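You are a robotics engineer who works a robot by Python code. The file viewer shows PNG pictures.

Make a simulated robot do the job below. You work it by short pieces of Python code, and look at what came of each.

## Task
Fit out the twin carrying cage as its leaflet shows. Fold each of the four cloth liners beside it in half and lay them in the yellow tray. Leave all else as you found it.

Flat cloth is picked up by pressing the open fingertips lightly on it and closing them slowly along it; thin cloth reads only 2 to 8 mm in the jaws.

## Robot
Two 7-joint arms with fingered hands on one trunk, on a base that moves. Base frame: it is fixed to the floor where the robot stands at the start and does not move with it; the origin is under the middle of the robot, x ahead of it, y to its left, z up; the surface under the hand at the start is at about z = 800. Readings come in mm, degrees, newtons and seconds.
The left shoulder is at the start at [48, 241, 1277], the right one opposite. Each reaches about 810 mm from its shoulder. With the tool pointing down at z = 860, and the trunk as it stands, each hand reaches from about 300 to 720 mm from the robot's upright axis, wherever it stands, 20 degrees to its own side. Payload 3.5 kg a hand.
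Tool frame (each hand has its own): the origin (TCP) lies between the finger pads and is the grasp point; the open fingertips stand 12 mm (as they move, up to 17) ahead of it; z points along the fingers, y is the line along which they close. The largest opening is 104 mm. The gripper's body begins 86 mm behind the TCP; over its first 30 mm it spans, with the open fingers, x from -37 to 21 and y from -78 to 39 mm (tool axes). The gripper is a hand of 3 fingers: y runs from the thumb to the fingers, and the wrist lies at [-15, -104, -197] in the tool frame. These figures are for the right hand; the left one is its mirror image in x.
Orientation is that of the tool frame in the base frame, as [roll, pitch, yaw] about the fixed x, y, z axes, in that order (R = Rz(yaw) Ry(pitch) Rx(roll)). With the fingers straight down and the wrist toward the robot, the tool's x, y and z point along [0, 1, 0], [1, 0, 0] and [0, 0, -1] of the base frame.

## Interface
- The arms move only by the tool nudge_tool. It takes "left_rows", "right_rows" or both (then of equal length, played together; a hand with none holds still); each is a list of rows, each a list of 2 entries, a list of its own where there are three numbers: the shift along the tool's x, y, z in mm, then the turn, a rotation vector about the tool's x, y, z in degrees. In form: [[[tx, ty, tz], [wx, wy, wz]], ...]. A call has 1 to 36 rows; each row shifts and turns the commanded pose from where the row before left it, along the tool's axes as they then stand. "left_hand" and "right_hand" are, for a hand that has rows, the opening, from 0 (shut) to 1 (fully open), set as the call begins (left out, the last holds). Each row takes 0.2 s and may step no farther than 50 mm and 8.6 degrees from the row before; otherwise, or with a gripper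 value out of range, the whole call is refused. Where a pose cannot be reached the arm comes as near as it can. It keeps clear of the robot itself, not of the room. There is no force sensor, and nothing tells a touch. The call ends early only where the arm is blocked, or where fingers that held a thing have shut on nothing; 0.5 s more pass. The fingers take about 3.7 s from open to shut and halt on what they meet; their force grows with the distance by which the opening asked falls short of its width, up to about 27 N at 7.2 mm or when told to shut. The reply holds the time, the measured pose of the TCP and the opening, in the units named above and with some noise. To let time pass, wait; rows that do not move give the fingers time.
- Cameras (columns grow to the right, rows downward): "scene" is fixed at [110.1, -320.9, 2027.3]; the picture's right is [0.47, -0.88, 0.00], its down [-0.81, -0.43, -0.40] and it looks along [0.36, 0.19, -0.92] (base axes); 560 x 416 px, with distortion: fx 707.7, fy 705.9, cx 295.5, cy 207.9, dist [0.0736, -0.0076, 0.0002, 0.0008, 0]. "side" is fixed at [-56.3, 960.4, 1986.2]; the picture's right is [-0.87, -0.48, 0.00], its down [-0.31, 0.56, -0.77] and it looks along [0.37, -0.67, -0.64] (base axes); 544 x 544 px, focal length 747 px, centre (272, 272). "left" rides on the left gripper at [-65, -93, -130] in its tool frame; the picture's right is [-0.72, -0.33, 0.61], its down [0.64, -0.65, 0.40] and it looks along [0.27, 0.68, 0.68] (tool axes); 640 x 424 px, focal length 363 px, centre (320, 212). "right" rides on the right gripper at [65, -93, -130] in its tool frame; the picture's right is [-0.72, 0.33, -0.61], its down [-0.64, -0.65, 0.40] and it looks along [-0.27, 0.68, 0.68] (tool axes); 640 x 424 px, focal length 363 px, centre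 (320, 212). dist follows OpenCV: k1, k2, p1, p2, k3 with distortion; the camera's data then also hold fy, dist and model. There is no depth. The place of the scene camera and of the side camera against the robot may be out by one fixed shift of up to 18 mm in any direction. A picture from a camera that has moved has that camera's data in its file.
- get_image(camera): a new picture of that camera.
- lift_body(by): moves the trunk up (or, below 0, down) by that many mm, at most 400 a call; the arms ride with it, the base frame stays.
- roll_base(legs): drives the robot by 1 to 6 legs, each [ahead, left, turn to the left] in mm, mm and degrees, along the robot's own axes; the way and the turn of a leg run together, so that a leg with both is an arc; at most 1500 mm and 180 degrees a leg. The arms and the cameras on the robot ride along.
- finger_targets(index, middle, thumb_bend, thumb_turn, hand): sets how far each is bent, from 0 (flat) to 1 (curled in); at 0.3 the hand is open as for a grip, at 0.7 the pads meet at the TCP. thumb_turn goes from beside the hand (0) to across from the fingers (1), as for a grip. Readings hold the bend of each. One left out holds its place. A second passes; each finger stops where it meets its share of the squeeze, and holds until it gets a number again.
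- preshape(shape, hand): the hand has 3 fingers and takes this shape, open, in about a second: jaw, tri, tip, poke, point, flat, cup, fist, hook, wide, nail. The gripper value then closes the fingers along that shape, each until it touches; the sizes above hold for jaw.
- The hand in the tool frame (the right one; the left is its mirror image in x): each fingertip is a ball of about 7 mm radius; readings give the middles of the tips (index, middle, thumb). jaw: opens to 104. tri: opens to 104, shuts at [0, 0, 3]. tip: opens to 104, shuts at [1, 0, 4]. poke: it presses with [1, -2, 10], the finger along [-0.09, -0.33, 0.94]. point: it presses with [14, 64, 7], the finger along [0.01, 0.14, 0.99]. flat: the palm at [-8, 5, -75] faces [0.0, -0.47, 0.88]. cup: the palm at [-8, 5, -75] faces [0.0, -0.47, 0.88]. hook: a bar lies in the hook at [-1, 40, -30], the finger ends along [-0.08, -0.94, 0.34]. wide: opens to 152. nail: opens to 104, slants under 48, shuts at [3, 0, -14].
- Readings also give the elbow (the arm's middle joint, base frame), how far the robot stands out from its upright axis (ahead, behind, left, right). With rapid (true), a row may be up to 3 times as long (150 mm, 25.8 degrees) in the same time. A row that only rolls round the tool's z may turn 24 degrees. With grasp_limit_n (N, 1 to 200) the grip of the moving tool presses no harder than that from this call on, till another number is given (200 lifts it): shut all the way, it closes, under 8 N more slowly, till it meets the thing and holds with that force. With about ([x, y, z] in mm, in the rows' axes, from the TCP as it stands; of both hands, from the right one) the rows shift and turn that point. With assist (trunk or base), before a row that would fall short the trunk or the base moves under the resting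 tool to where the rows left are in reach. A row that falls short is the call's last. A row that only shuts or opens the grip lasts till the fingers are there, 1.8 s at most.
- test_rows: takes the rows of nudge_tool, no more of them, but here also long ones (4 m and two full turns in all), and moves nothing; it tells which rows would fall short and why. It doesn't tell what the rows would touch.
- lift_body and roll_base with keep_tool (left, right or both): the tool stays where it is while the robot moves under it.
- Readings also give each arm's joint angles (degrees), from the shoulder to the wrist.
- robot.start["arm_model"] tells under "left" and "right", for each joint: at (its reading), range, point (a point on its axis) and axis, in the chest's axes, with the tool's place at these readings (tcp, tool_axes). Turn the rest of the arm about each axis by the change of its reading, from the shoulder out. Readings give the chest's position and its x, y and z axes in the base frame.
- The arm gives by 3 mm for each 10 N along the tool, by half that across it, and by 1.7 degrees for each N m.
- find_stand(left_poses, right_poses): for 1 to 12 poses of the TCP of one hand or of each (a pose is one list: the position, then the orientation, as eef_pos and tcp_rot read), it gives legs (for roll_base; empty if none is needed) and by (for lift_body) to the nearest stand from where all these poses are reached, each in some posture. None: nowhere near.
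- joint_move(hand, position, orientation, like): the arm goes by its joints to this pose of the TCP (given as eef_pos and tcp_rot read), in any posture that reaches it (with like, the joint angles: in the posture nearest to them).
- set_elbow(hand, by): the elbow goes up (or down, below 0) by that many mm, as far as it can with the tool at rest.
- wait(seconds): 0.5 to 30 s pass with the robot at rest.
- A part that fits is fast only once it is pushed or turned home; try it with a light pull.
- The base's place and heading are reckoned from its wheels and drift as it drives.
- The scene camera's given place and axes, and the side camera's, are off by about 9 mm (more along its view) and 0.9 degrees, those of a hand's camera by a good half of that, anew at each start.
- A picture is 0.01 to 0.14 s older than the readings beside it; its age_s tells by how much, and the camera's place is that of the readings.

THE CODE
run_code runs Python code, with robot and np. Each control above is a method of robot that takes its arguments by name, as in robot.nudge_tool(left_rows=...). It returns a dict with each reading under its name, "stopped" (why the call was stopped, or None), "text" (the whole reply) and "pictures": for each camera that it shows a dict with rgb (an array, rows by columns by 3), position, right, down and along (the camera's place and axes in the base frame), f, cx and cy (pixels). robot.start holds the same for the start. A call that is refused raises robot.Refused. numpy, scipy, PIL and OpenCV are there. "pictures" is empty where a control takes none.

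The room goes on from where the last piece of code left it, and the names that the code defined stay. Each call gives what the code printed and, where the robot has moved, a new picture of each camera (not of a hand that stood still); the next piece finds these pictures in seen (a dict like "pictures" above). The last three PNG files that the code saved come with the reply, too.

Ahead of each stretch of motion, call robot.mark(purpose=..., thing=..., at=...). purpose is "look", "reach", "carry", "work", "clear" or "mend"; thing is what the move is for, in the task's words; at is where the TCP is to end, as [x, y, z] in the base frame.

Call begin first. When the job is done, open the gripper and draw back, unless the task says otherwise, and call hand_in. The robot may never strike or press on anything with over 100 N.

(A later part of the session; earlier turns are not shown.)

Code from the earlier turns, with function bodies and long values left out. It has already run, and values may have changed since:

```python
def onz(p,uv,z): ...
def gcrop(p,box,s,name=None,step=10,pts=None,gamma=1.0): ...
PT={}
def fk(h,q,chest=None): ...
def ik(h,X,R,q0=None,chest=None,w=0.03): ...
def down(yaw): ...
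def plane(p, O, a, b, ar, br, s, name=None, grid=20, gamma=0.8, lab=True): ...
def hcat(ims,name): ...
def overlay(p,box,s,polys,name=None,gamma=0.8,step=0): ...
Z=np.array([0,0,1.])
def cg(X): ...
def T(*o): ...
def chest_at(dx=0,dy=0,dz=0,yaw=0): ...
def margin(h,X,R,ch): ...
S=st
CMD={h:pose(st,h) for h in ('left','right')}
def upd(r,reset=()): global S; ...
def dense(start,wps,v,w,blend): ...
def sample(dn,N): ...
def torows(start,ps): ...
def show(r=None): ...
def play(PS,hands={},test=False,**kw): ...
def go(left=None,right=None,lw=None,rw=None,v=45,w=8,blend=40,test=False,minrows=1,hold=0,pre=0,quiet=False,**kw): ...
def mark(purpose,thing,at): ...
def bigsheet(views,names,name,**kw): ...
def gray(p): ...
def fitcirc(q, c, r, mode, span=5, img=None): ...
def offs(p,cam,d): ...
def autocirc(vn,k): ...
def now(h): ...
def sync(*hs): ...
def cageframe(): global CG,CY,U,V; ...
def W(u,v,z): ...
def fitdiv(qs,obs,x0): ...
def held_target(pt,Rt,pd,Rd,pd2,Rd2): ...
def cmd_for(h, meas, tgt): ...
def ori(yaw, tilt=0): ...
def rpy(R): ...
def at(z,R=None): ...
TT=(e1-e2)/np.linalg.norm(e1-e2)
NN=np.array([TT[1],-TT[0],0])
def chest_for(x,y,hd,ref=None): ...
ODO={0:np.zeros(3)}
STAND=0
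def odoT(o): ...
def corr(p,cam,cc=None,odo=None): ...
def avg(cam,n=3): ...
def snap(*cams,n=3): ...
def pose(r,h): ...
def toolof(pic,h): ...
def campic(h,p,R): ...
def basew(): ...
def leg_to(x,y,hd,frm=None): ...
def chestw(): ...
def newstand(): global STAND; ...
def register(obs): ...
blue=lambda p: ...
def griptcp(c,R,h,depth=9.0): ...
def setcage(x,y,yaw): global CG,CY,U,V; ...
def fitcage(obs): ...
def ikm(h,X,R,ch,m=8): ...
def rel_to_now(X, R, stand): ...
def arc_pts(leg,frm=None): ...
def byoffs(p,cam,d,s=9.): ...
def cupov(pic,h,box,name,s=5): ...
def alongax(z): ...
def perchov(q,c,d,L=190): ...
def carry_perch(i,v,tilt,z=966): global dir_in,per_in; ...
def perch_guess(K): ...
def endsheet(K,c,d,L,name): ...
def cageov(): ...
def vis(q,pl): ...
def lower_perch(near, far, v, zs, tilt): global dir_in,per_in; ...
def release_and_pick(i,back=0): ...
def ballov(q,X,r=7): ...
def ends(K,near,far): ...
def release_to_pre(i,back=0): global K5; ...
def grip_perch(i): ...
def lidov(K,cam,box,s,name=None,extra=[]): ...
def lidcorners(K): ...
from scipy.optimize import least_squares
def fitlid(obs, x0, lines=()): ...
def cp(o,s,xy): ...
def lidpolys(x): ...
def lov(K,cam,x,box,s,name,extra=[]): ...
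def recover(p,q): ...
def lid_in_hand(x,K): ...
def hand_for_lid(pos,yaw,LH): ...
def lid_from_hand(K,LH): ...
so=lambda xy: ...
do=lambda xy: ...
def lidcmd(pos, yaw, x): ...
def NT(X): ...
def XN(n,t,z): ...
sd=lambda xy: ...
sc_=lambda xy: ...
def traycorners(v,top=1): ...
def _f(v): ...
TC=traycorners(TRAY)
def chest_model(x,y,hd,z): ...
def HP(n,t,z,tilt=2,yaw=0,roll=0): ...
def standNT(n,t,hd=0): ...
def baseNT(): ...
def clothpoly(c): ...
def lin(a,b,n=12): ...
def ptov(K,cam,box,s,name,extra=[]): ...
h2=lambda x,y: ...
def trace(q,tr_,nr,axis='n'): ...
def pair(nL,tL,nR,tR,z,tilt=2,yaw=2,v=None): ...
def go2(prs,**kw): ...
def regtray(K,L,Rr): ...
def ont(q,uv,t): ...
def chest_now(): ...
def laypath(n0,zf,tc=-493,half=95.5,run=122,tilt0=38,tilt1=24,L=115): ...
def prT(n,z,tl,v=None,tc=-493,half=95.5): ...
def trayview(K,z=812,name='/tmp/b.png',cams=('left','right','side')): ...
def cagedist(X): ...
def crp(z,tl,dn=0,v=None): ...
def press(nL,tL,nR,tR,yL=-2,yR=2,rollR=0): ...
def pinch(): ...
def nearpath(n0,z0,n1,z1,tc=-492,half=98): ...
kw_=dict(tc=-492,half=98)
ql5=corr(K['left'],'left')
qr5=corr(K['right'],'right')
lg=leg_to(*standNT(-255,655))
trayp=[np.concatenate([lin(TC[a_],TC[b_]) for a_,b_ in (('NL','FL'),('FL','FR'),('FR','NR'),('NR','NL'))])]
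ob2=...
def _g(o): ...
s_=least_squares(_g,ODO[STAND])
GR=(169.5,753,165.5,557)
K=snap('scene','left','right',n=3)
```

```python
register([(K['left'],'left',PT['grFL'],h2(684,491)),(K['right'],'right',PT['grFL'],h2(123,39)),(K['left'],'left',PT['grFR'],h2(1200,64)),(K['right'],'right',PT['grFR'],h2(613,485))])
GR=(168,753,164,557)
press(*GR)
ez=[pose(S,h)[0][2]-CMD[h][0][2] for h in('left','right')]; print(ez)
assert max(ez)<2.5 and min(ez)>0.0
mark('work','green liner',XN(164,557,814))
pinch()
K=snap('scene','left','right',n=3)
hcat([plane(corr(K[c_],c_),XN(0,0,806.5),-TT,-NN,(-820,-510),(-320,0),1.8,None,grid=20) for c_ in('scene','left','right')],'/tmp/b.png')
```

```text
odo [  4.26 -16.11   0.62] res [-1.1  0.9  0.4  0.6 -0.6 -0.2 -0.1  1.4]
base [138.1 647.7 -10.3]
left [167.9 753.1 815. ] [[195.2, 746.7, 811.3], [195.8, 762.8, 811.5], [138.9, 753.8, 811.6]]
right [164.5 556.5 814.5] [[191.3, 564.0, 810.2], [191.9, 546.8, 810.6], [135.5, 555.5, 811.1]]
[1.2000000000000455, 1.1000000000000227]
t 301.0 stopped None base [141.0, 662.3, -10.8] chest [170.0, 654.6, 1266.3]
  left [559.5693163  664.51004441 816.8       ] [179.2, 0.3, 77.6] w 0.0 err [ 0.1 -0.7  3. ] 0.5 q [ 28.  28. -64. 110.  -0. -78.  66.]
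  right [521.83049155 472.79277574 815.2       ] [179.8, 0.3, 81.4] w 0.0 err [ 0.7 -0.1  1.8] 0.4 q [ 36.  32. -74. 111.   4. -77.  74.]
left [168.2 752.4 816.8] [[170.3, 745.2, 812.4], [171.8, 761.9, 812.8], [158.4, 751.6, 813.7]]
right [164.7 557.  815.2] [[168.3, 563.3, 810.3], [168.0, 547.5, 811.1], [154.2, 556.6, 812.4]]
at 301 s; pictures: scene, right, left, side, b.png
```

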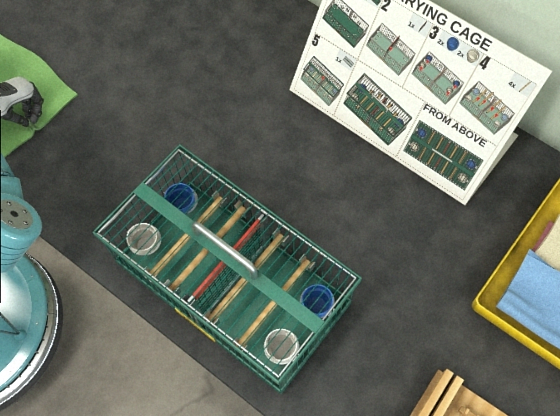

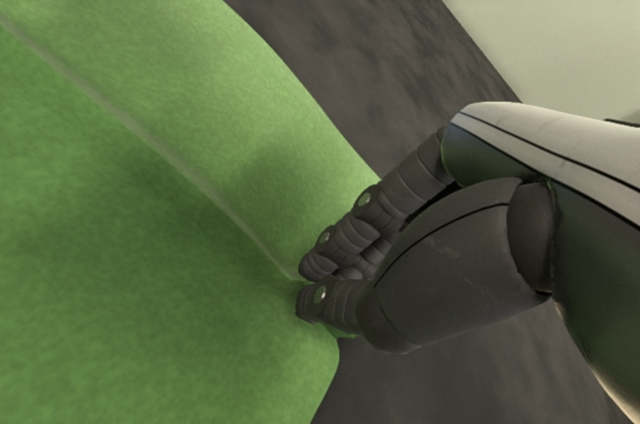

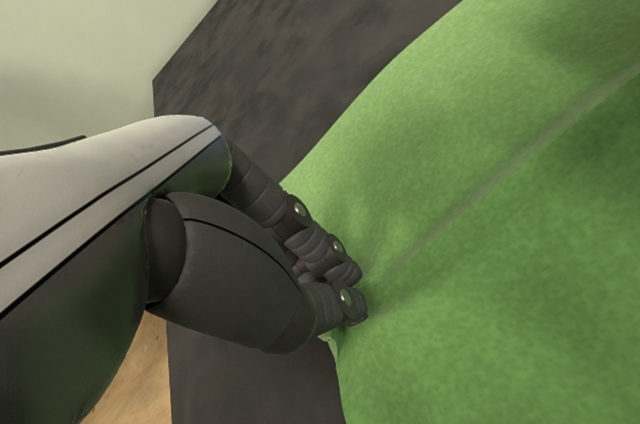

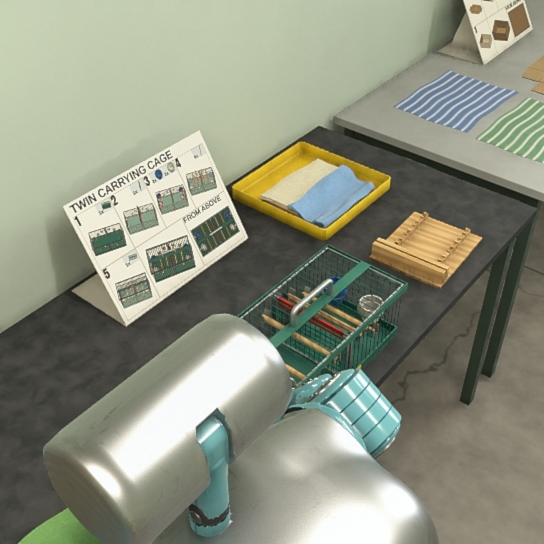

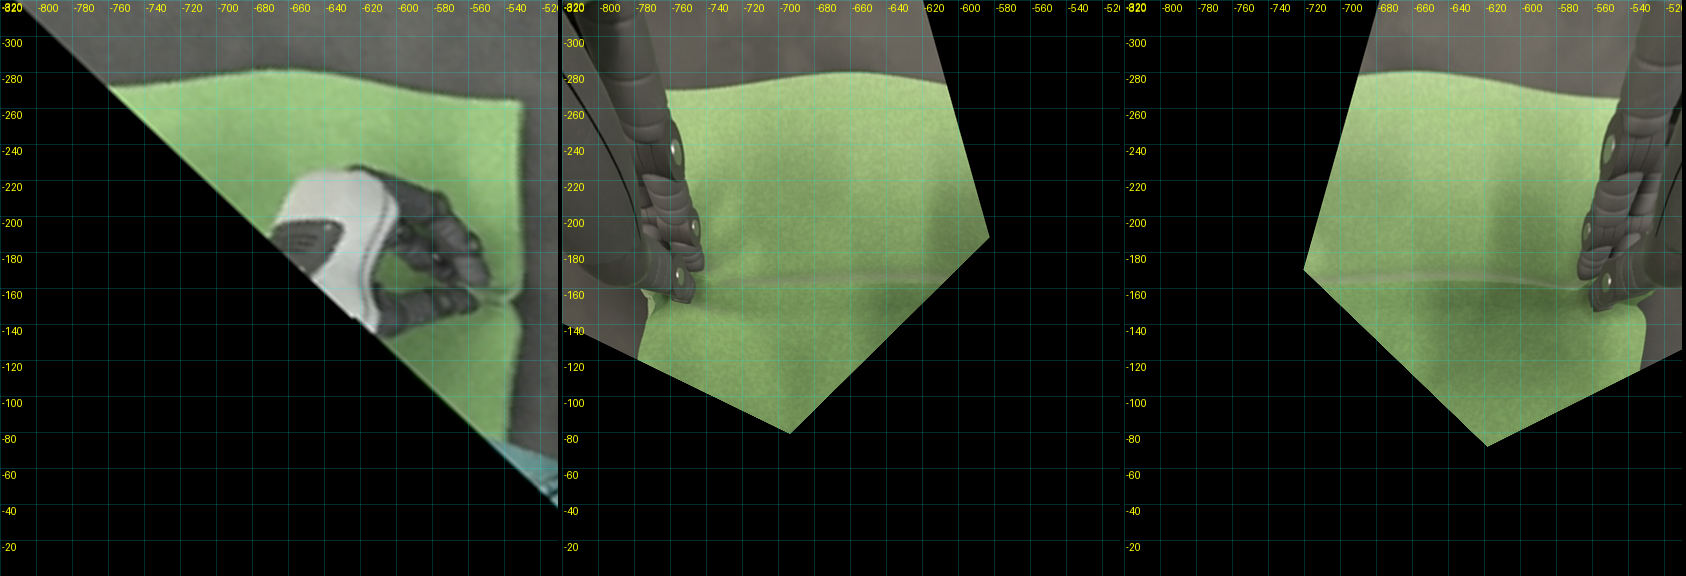

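```python
mark('work','green liner',XN(405,560,1018))
go(left=[HP(168,753,835,1,-2)+(10,),HP(170,753,935,6,-2)+(24,),HP(235,754,1008,12,-2)+(30,),HP(405,757,1018,14,-2)+(32,)],
   right=[HP(164,557,835,1,2)+(10,),HP(168,557,935,6,2)+(24,),HP(235,558,1008,12,2)+(30,),HP(405,561,1018,14,2)+(32,)],blend=[5,25,35])
print(S['left_fingertips'],S['right_fingertips'],S['left_elbow'],S['right_elbow'],baseNT())
```

```text
t 304.9 stopped None base [141.0, 662.3, -10.8] chest [170.6, 654.5, 1266.5]
  left [ 793.97657812  627.93073873 1018.        ] [166.2, -0.1, 77.4] w 0.0 err [0.5 0.4 0. ] 0.3 q [ 60.  16. -50.  83.  14. -73.  45.]
  right [ 759.45048306  435.04797963 1018.1       ] [166.0, 0.4, 81.3] w 0.0 err [0.3 0.5 0.1] 0.4 q [ 65.  19. -60.  83.  20. -70.  52.]
[[-6.3, 3.1, 3.8], [9.7, 3.2, 4.0], [-1.0, -9.8, 3.0]] [[6.0, 3.7, 5.2], [-9.6, 2.9, 4.2], [0.0, -10.5, 2.8]] [495.0, 899.0, 1109.0] [388.0, 290.0, 1133.0] [-243.7342246   661.8605392    -0.07972464]
at 305 s; pictures: scene, right, left, side
```

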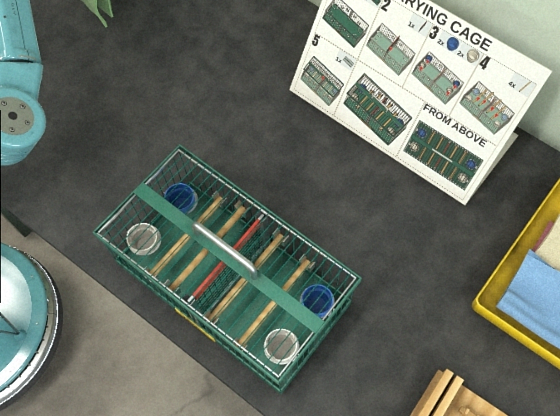

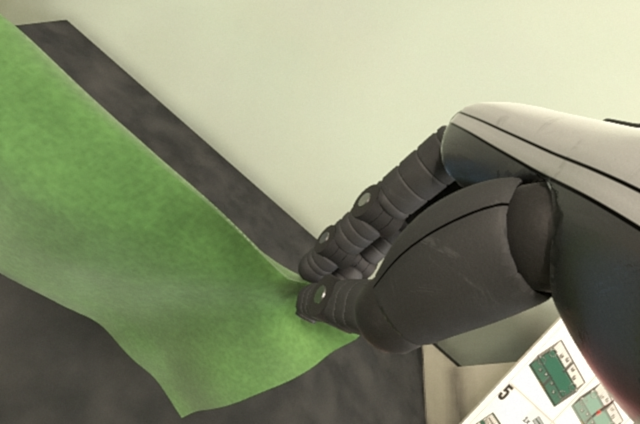

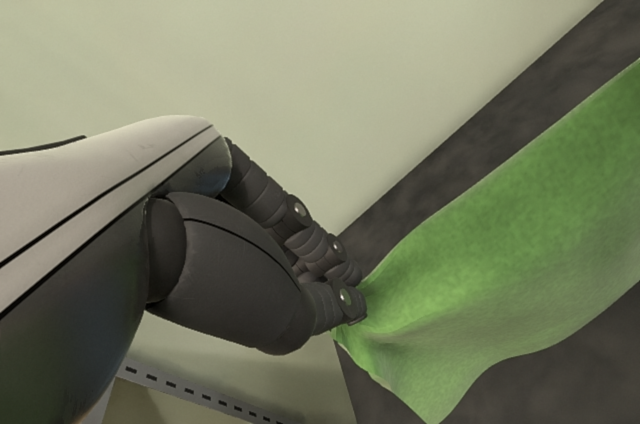

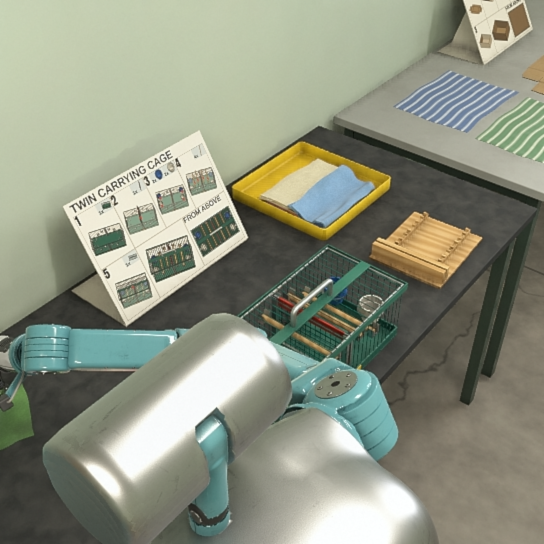

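```python
mark('carry','green liner',XN(425,-591,843))
lg=leg_to(*standNT(-204,-508)); print(lg)
upd(robot.roll_base(legs=[lg])); newstand(); sync(); show(); print(baseNT(),S['stopped'])
K=snap('side','left','right',n=2)
ptov(K,'left',(0,0,640,424),2,'/tmp/a.png',trayp); ptov(K,'right',(0,0,640,424),2,'/tmp/b.png',trayp)
gcrop(K['side'],(220,90,400,250),5,'/tmp/c.png',step=10)
```

```text
[40.548123778943676, -1169.8327062087808, 0.07972464010594926]
t 311.1 stopped None base [-37.2, -505.2, -10.9] chest [-12.4, -509.3, 1266.5]
  left [ 623.41260392 -537.77247422 1017.6       ] [166.2, -0.1, 77.4] w 0.0 err [ 0.1  0.6 -0.5] 0.1 q [ 60.  16. -50.  83.  14. -73.  45.]
  right [ 588.78759089 -730.75630379 1017.9       ] [166.0, 0.5, 81.3] w 0.0 err [-0.   0.9  0.3] 0.2 q [ 65.  19. -60.  83.  20. -70.  52.]
[-201.6523841  -518.41087395   -0.17972464] None
at 312 s; pictures: scene, right, left, side, a.png, b.png, c.png
```

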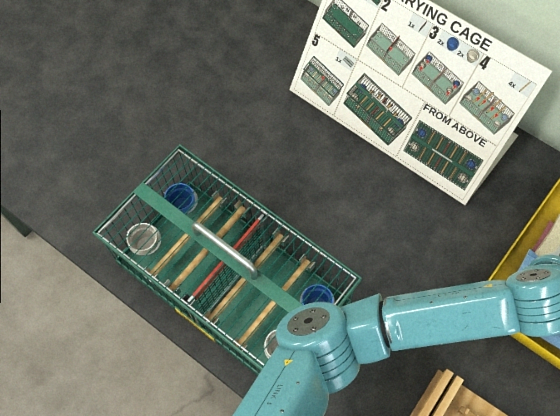

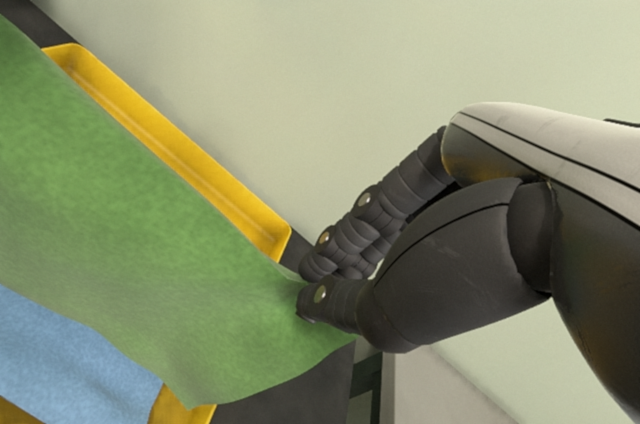

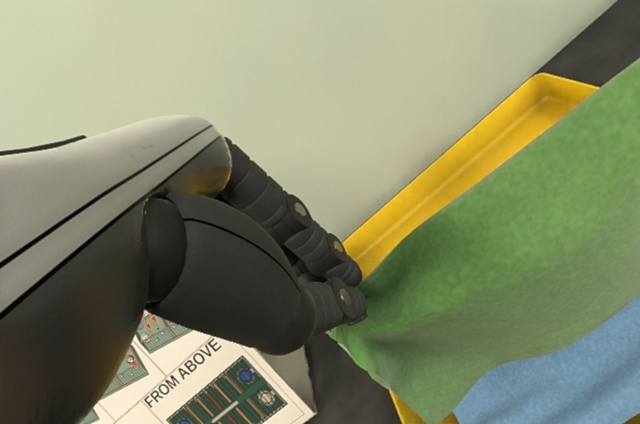

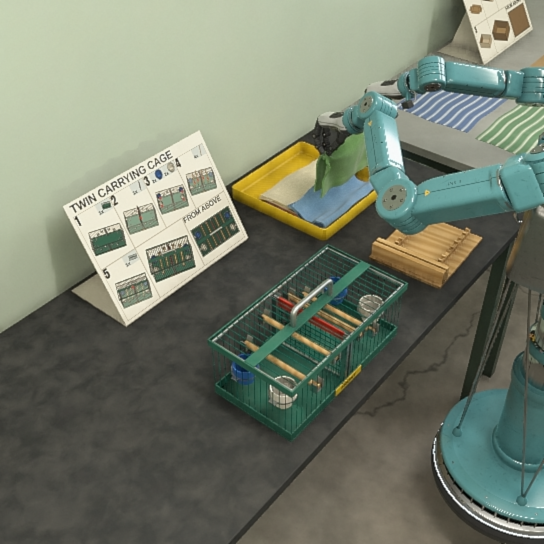

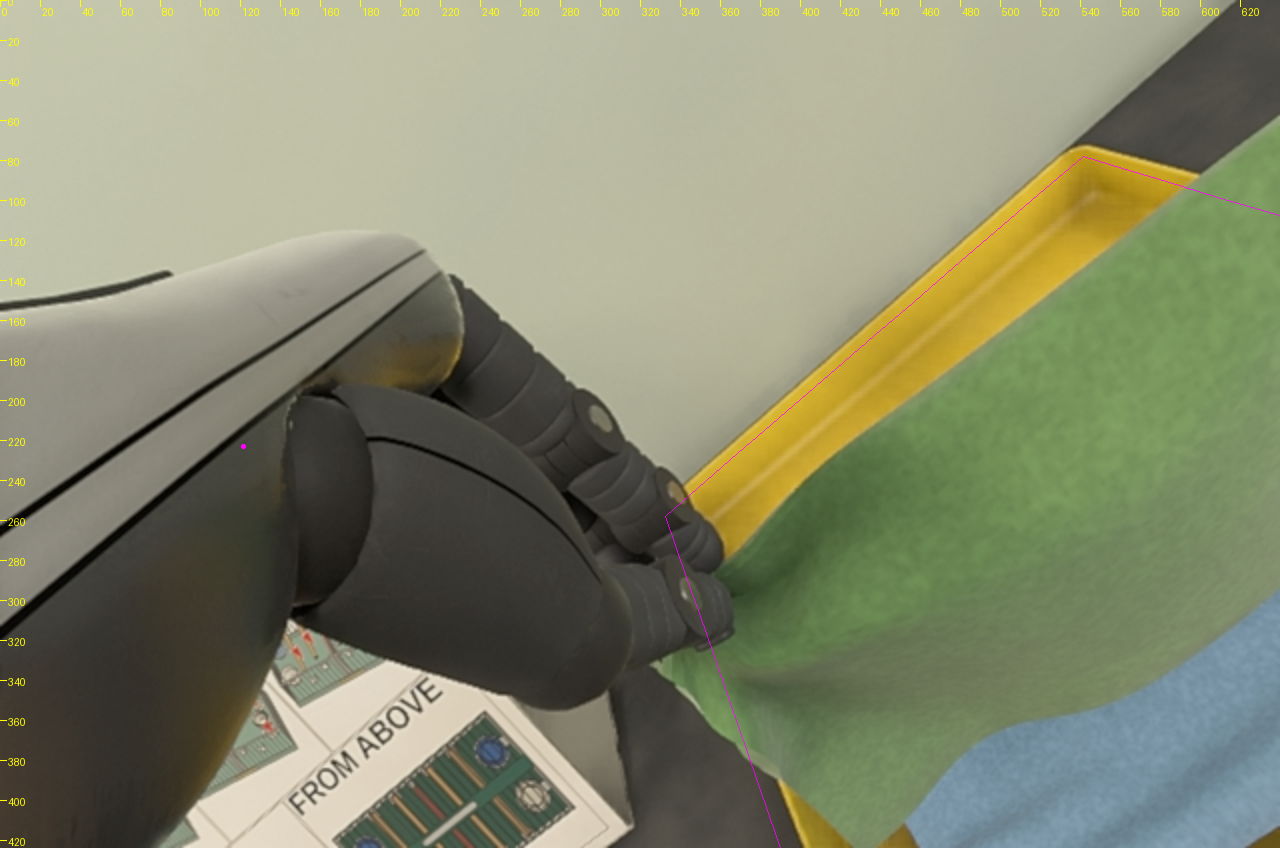

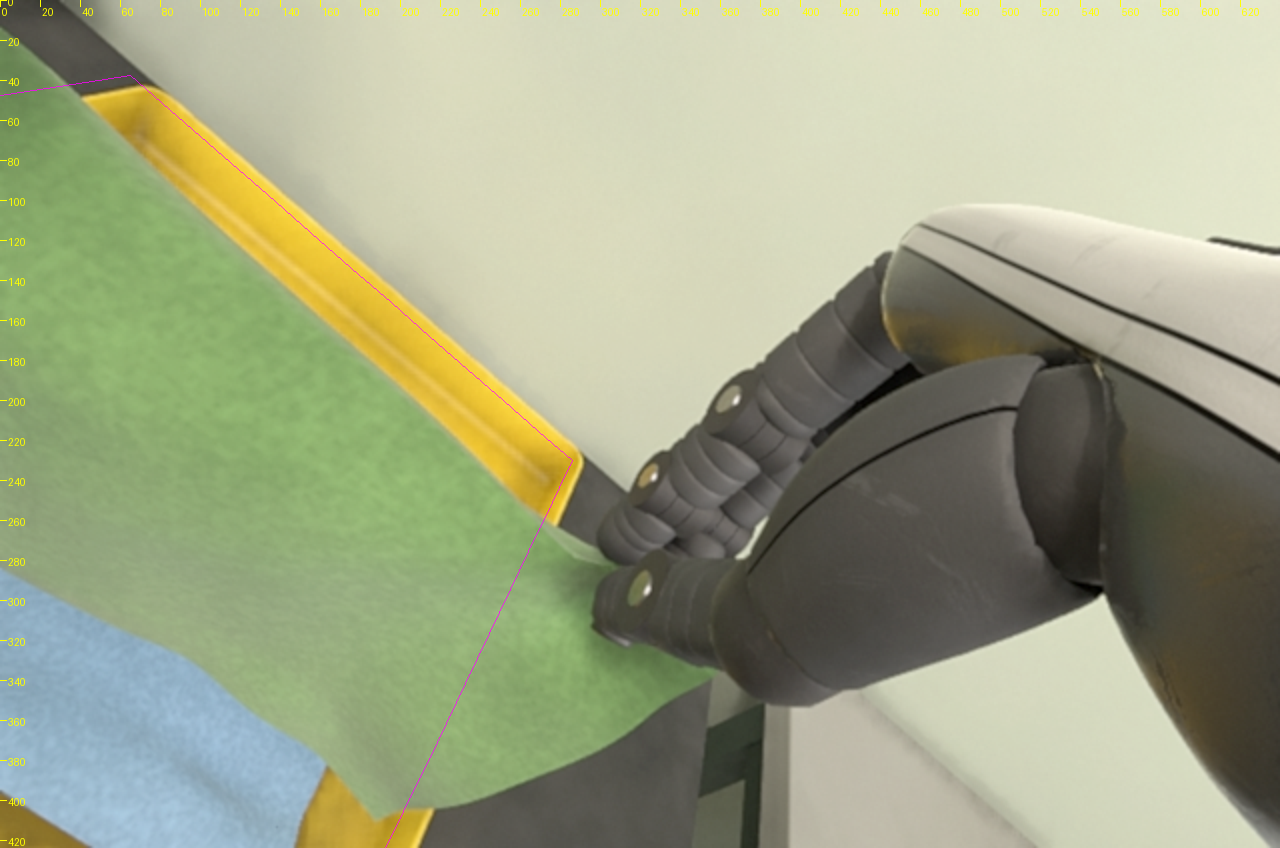

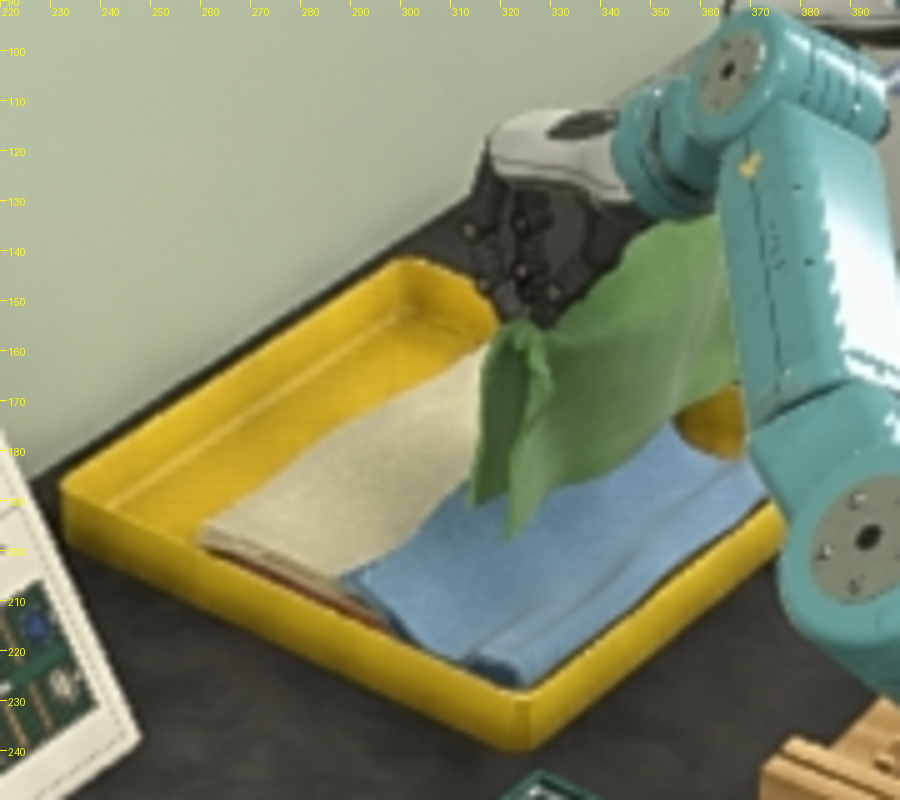

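```python
regtray(K,[('F',(700,474)),('F',(1060,157)),('R',(1105,151)),('R',(1190,174)),('L',(783,785)),('L',(803,843))],
          [('F',(180,105)),('F',(565,441)),('L',(88,98)),('L',(135,88)),('R',(575,480)),('R',(558,520)),('R',(428,815)),('R',(414,845))])
qd_=corr(K['side'],'side')
for xy in ((512,541),(474,505)): print('green corner',ont(qd_,cp((220,90),5,xy),NT(CMD['left'][0])[1]+28).round(0),NT(CMD['left'][0]).round(0))
for xy in ((358,572),(425,655),(475,655),(515,665)): print('blue',ont(qd_,cp((220,90),5,xy),-365).round(0))
ch_=chest_now()
LP=nearpath(545,976,420,846)
qq_={h:np.array(S[h+'_joint angles']) for h in('left','right')}
for pr_ in LP:
    o_=[]
    for i_,h in enumerate(('left','right')):
        q_,e_=ik(h,pr_[i_][0],pr_[i_][1],q0=qq_[h],chest=ch_,w=0.01); qq_[h]=q_; pts_=fk(h,q_,ch_)[2]
        o_.append('%s err %.0f q4 %.0f dcage %.0f'%(h,e_,q_[3],min(cagedist(p_) for p_ in lin(pts_[3],pts_[5]))))
    print(NT(pr_[0][0]).round(0),o_)
```

```text
odo [1.57 1.86 0.02] res [ 0.2  0.6  0.9  0.9 -1.6 -0.6  0.  -0.9 -0.9 -0.3  0.6  0.2  0.3  0.6 -1.2] base [-212.7 -501.8   -0.8]
green corner [ 414. -383.  893.] [ 432. -411. 1018.]
green corner [ 438. -383.  905.] [ 432. -411. 1018.]
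blue [ 499. -365.  846.]
blue [ 454. -365.  813.]
blue [ 421. -365.  827.]
blue [ 396. -365.  832.]
[ 535. -394. 1002.] ['left err 0 q4 51 dcage 194', 'right err 0 q4 45 dcage 489']
[ 545. -394.  980.] ['left err 0 q4 43 dcage 198', 'right err 0 q4 35 dcage 480']
[ 519. -394.  971.] ['left err 0 q4 56 dcage 168', 'right err 0 q4 50 dcage 474']
[ 485. -394.  936.] ['left err 0 q4 63 dcage 141', 'right err 0 q4 59 dcage 462']
[ 436. -394.  872.] ['left err 0 q4 67 dcage 114', 'right err 0 q4 63 dcage 449']
[ 420. -394.  846.] ['left err 0 q4 67 dcage 109', 'right err 0 q4 62 dcage 445']
at 312 s; pictures: none, as the robot has not moved
```

```python
def pr_g(n,z,tl,v): return pair(n,-492+98,n,-492-98,z,tl,2,v)
LP=[pr_g(548,990,31,30),pr_g(554,960,33,14),pr_g(528,951,31,12),pr_g(492,920,26,14),pr_g(438,870,17,14),pr_g(421,848,14,10)]
r_=go2(LP,blend=[12,6,12,15,10],test=True)
assert r_['text'].startswith('every row')
go2(LP,blend=[12,6,12,15,10])
K=snap('side','left','right',n=2)
gcrop(K['side'],(220,110,400,250),6,'/tmp/a.png',step=10)
trayview(K,840)
```

```text
21 rows: every row is in reach
left fingertips at the last pose, as now bent (base frame): [[608.0, -517.0, 845.0], [611.0, -501.0, 845.0], [596.0, -509.0, 843.0]]
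right fingertips at the last pose, as now bent (base frame): [[577.0, -698.0, 844.0], [572.0, -712.0, 845.0], [561.0, -702.0, 843.0]]
t 316.4 stopped None base [-37.2, -505.5, -10.9] chest [-12.3, -510.2, 1265.9]
  left [ 607.3217124 -508.5601618  848.1      ] [166.1, 0.0, 78.0] w 0.0 err [-0.  -0.1  0.1] 0.2 q [ 46.  13. -52.  67.   1. -49.  51.]
  right [ 572.47867967 -701.07048119  848.3       ] [166.0, 0.2, 81.7] w 0.0 err [-0.5  0.3  0.3] 0.3 q [ 54.  13. -69.  63.   5. -49.  64.]
at 317 s; pictures: scene, right, left, side, a.png, b.png
```

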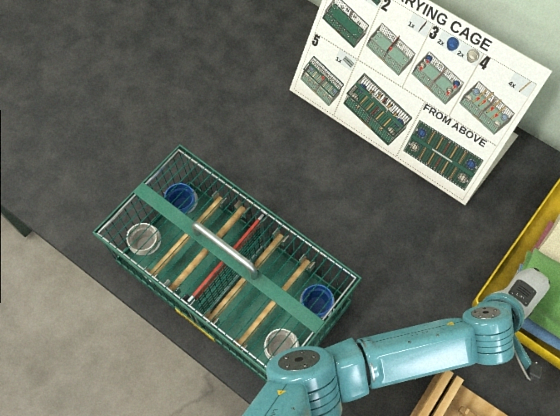

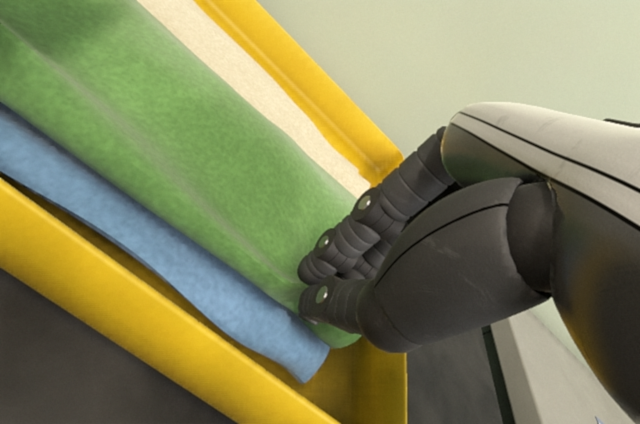

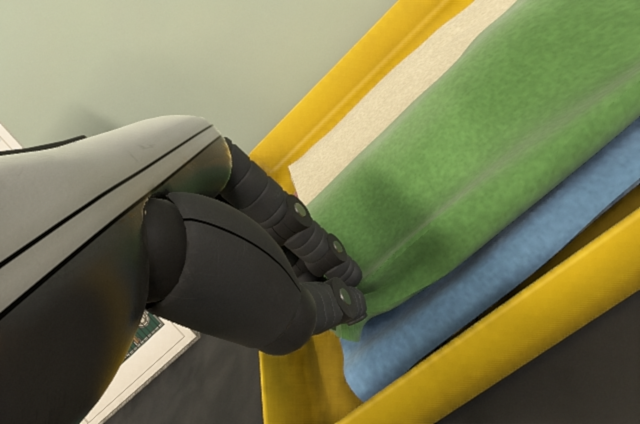

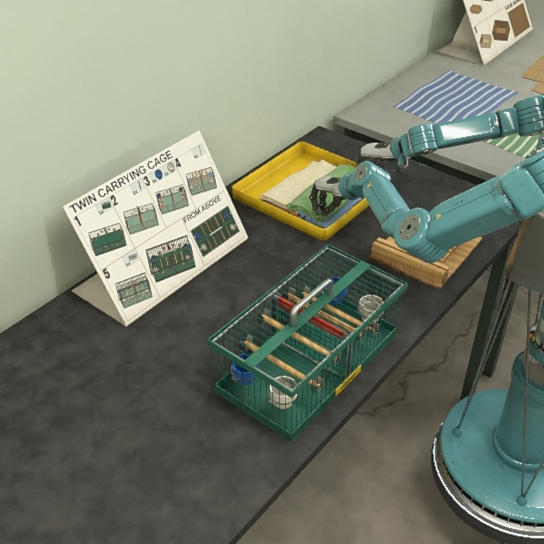

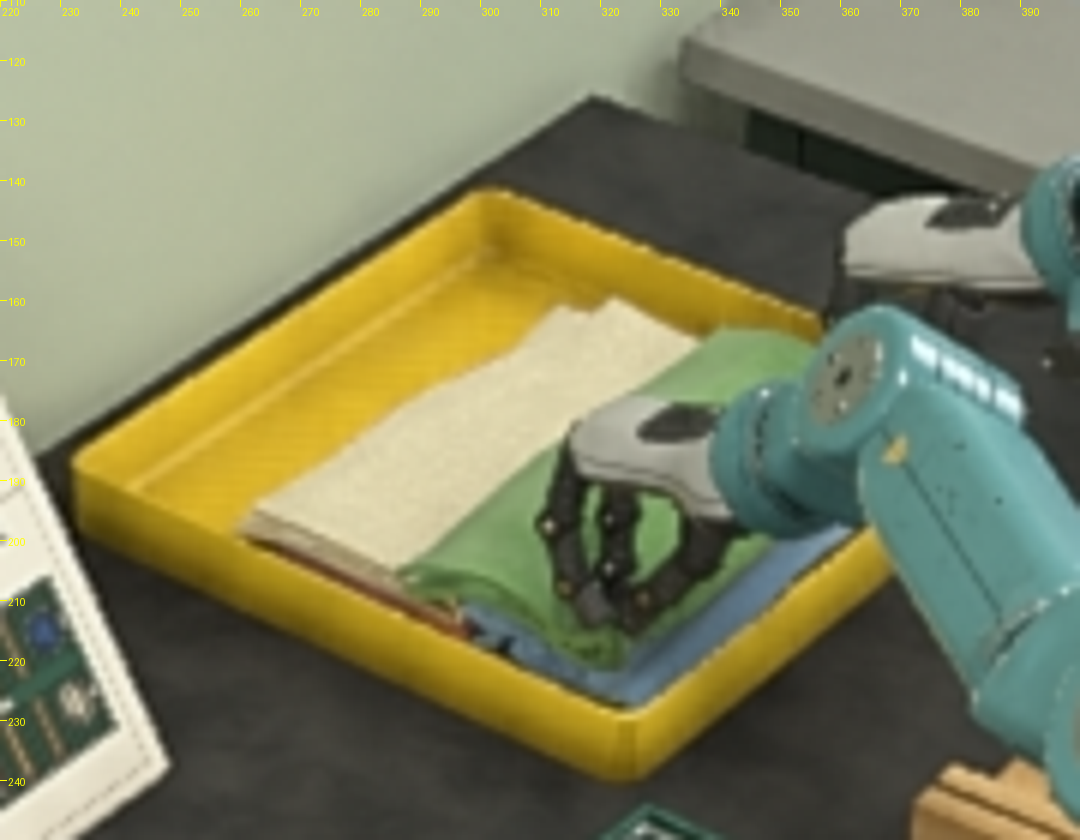

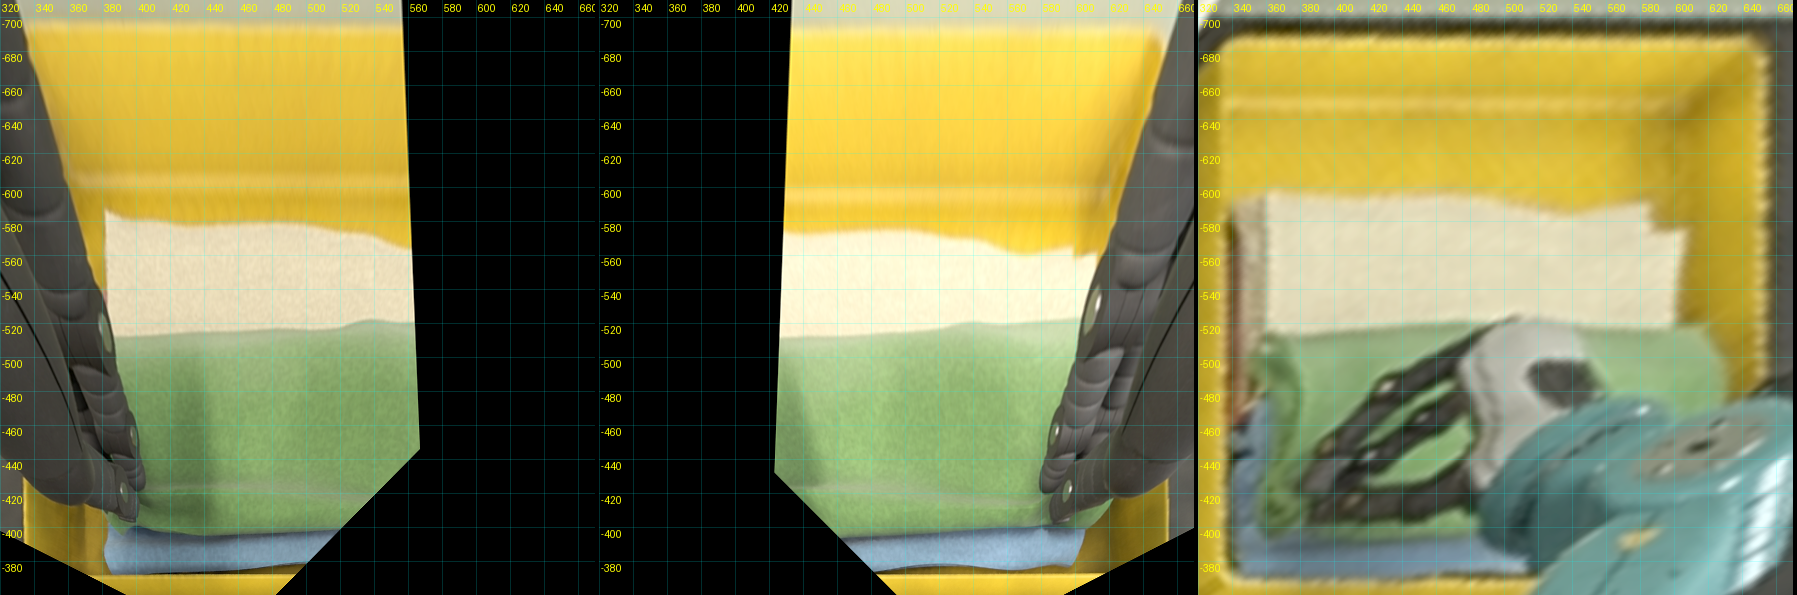

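```python
K=snap('side','scene',n=8)
gcrop(K['side'],(270,190,340,240),16,'/tmp/a.png',step=5,gamma=.75)
gcrop(K['scene'],(480,230,560,350),9,'/tmp/b.png',step=10,gamma=.75)
qd_=corr(K['side'],'side')
plane(qd_,XN(0,-364,0),-NN,-Z,(-640,-360),(-880,-795),5,'/tmp/c.png',grid=10)
```

```text
at 317 s; pictures: a.png, b.png, c.png
```

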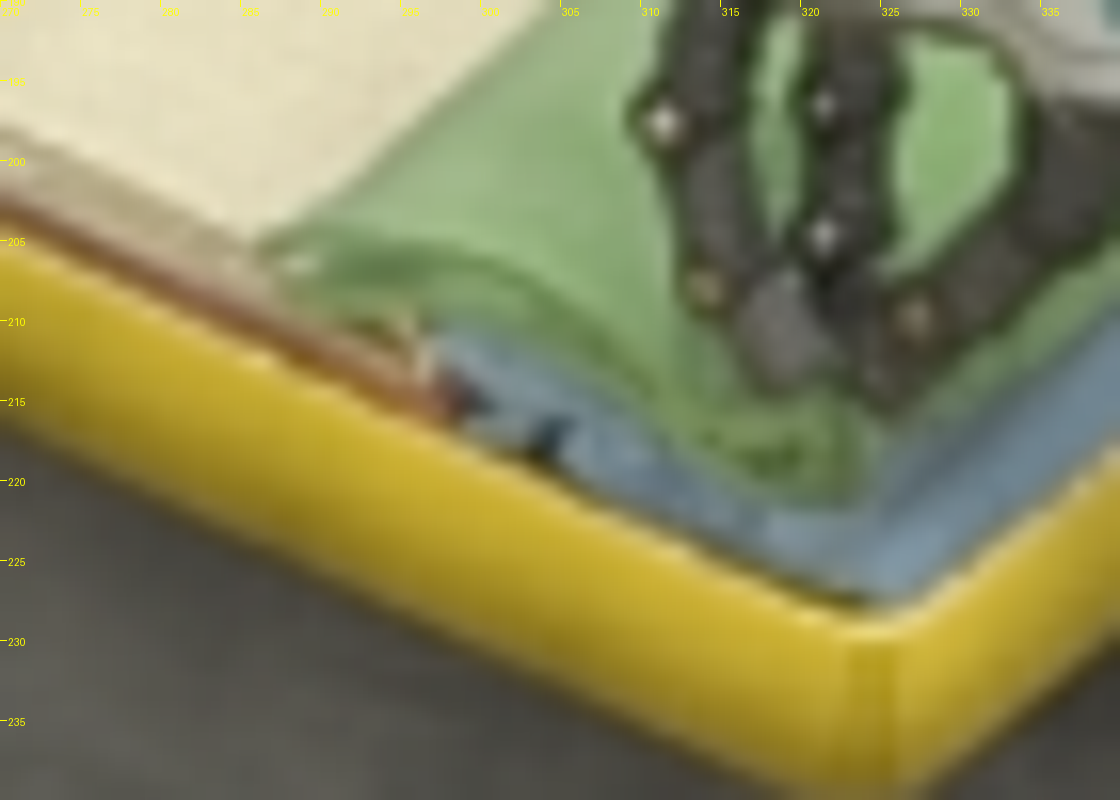

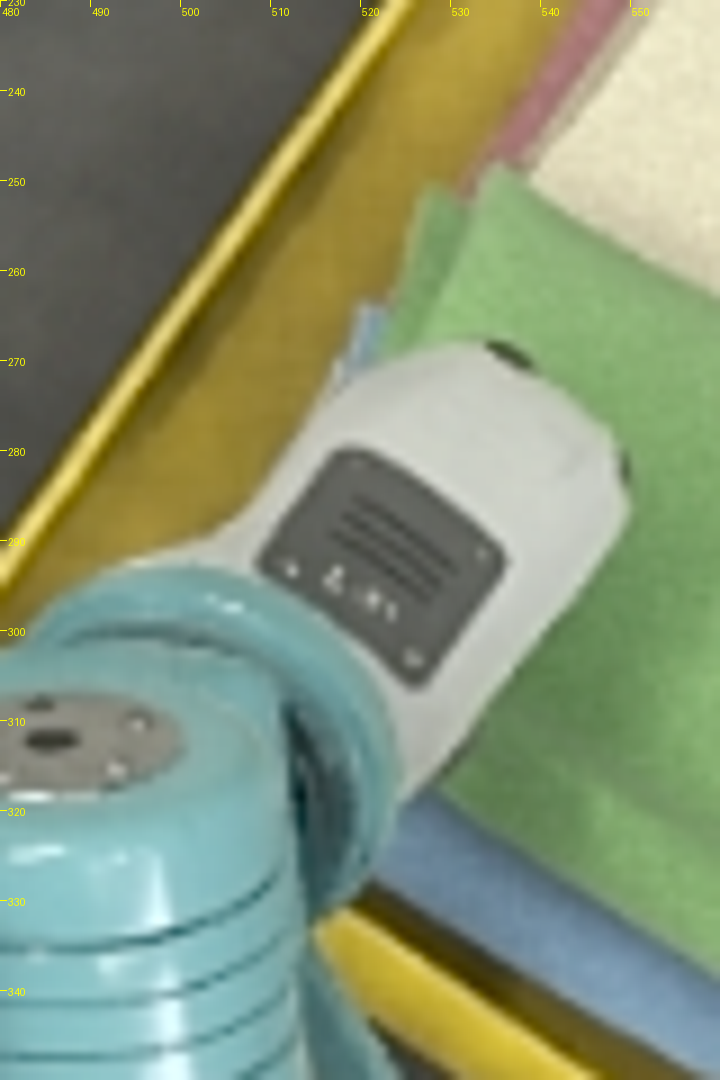

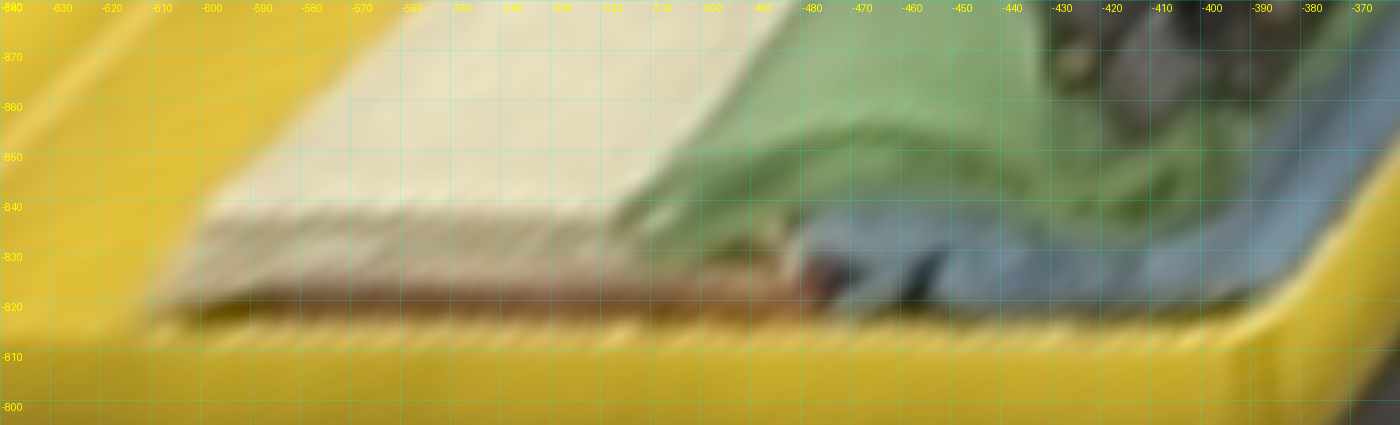

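```python
mark('mend','green liner',XN(545,-590,1010))
go2([pr_g(445,880,17,14),pr_g(500,945,24,20),pr_g(540,1012,28,24)],blend=[10,15])
K=snap('side','scene','left','right',n=6)
gcrop(K['side'],(220,110,400,250),6,'/tmp/a.png',step=10)
gcrop(K['scene'],(470,200,560,380),6,'/tmp/b.png',step=10,gamma=.75)
qd_=corr(K['side'],'side')
plane(qd_,XN(0,-364,0),-NN,-Z,(-640,-360),(-880,-795),5,'/tmp/c.png',grid=10)
```

```text
t 319.3 stopped None base [-37.3, -505.5, -10.9] chest [-12.5, -510.2, 1266.3]
  left [ 724.92774414 -528.92536002 1012.2       ] [152.1, -0.2, 78.0] w 0.0 err [0.4 0.4 0.2] 0.3 q [ 65.   8. -49.  51.   3. -42.  46.]
  right [ 689.78491857 -722.13576815 1012.1       ] [152.2, 0.0, 81.9] w 0.0 err [-0.3  0.1  0.1] 0.2 q [ 72.   5. -65.  45.   8. -40.  57.]
at 322 s; pictures: scene, right, left, side, a.png, b.png, c.png
```

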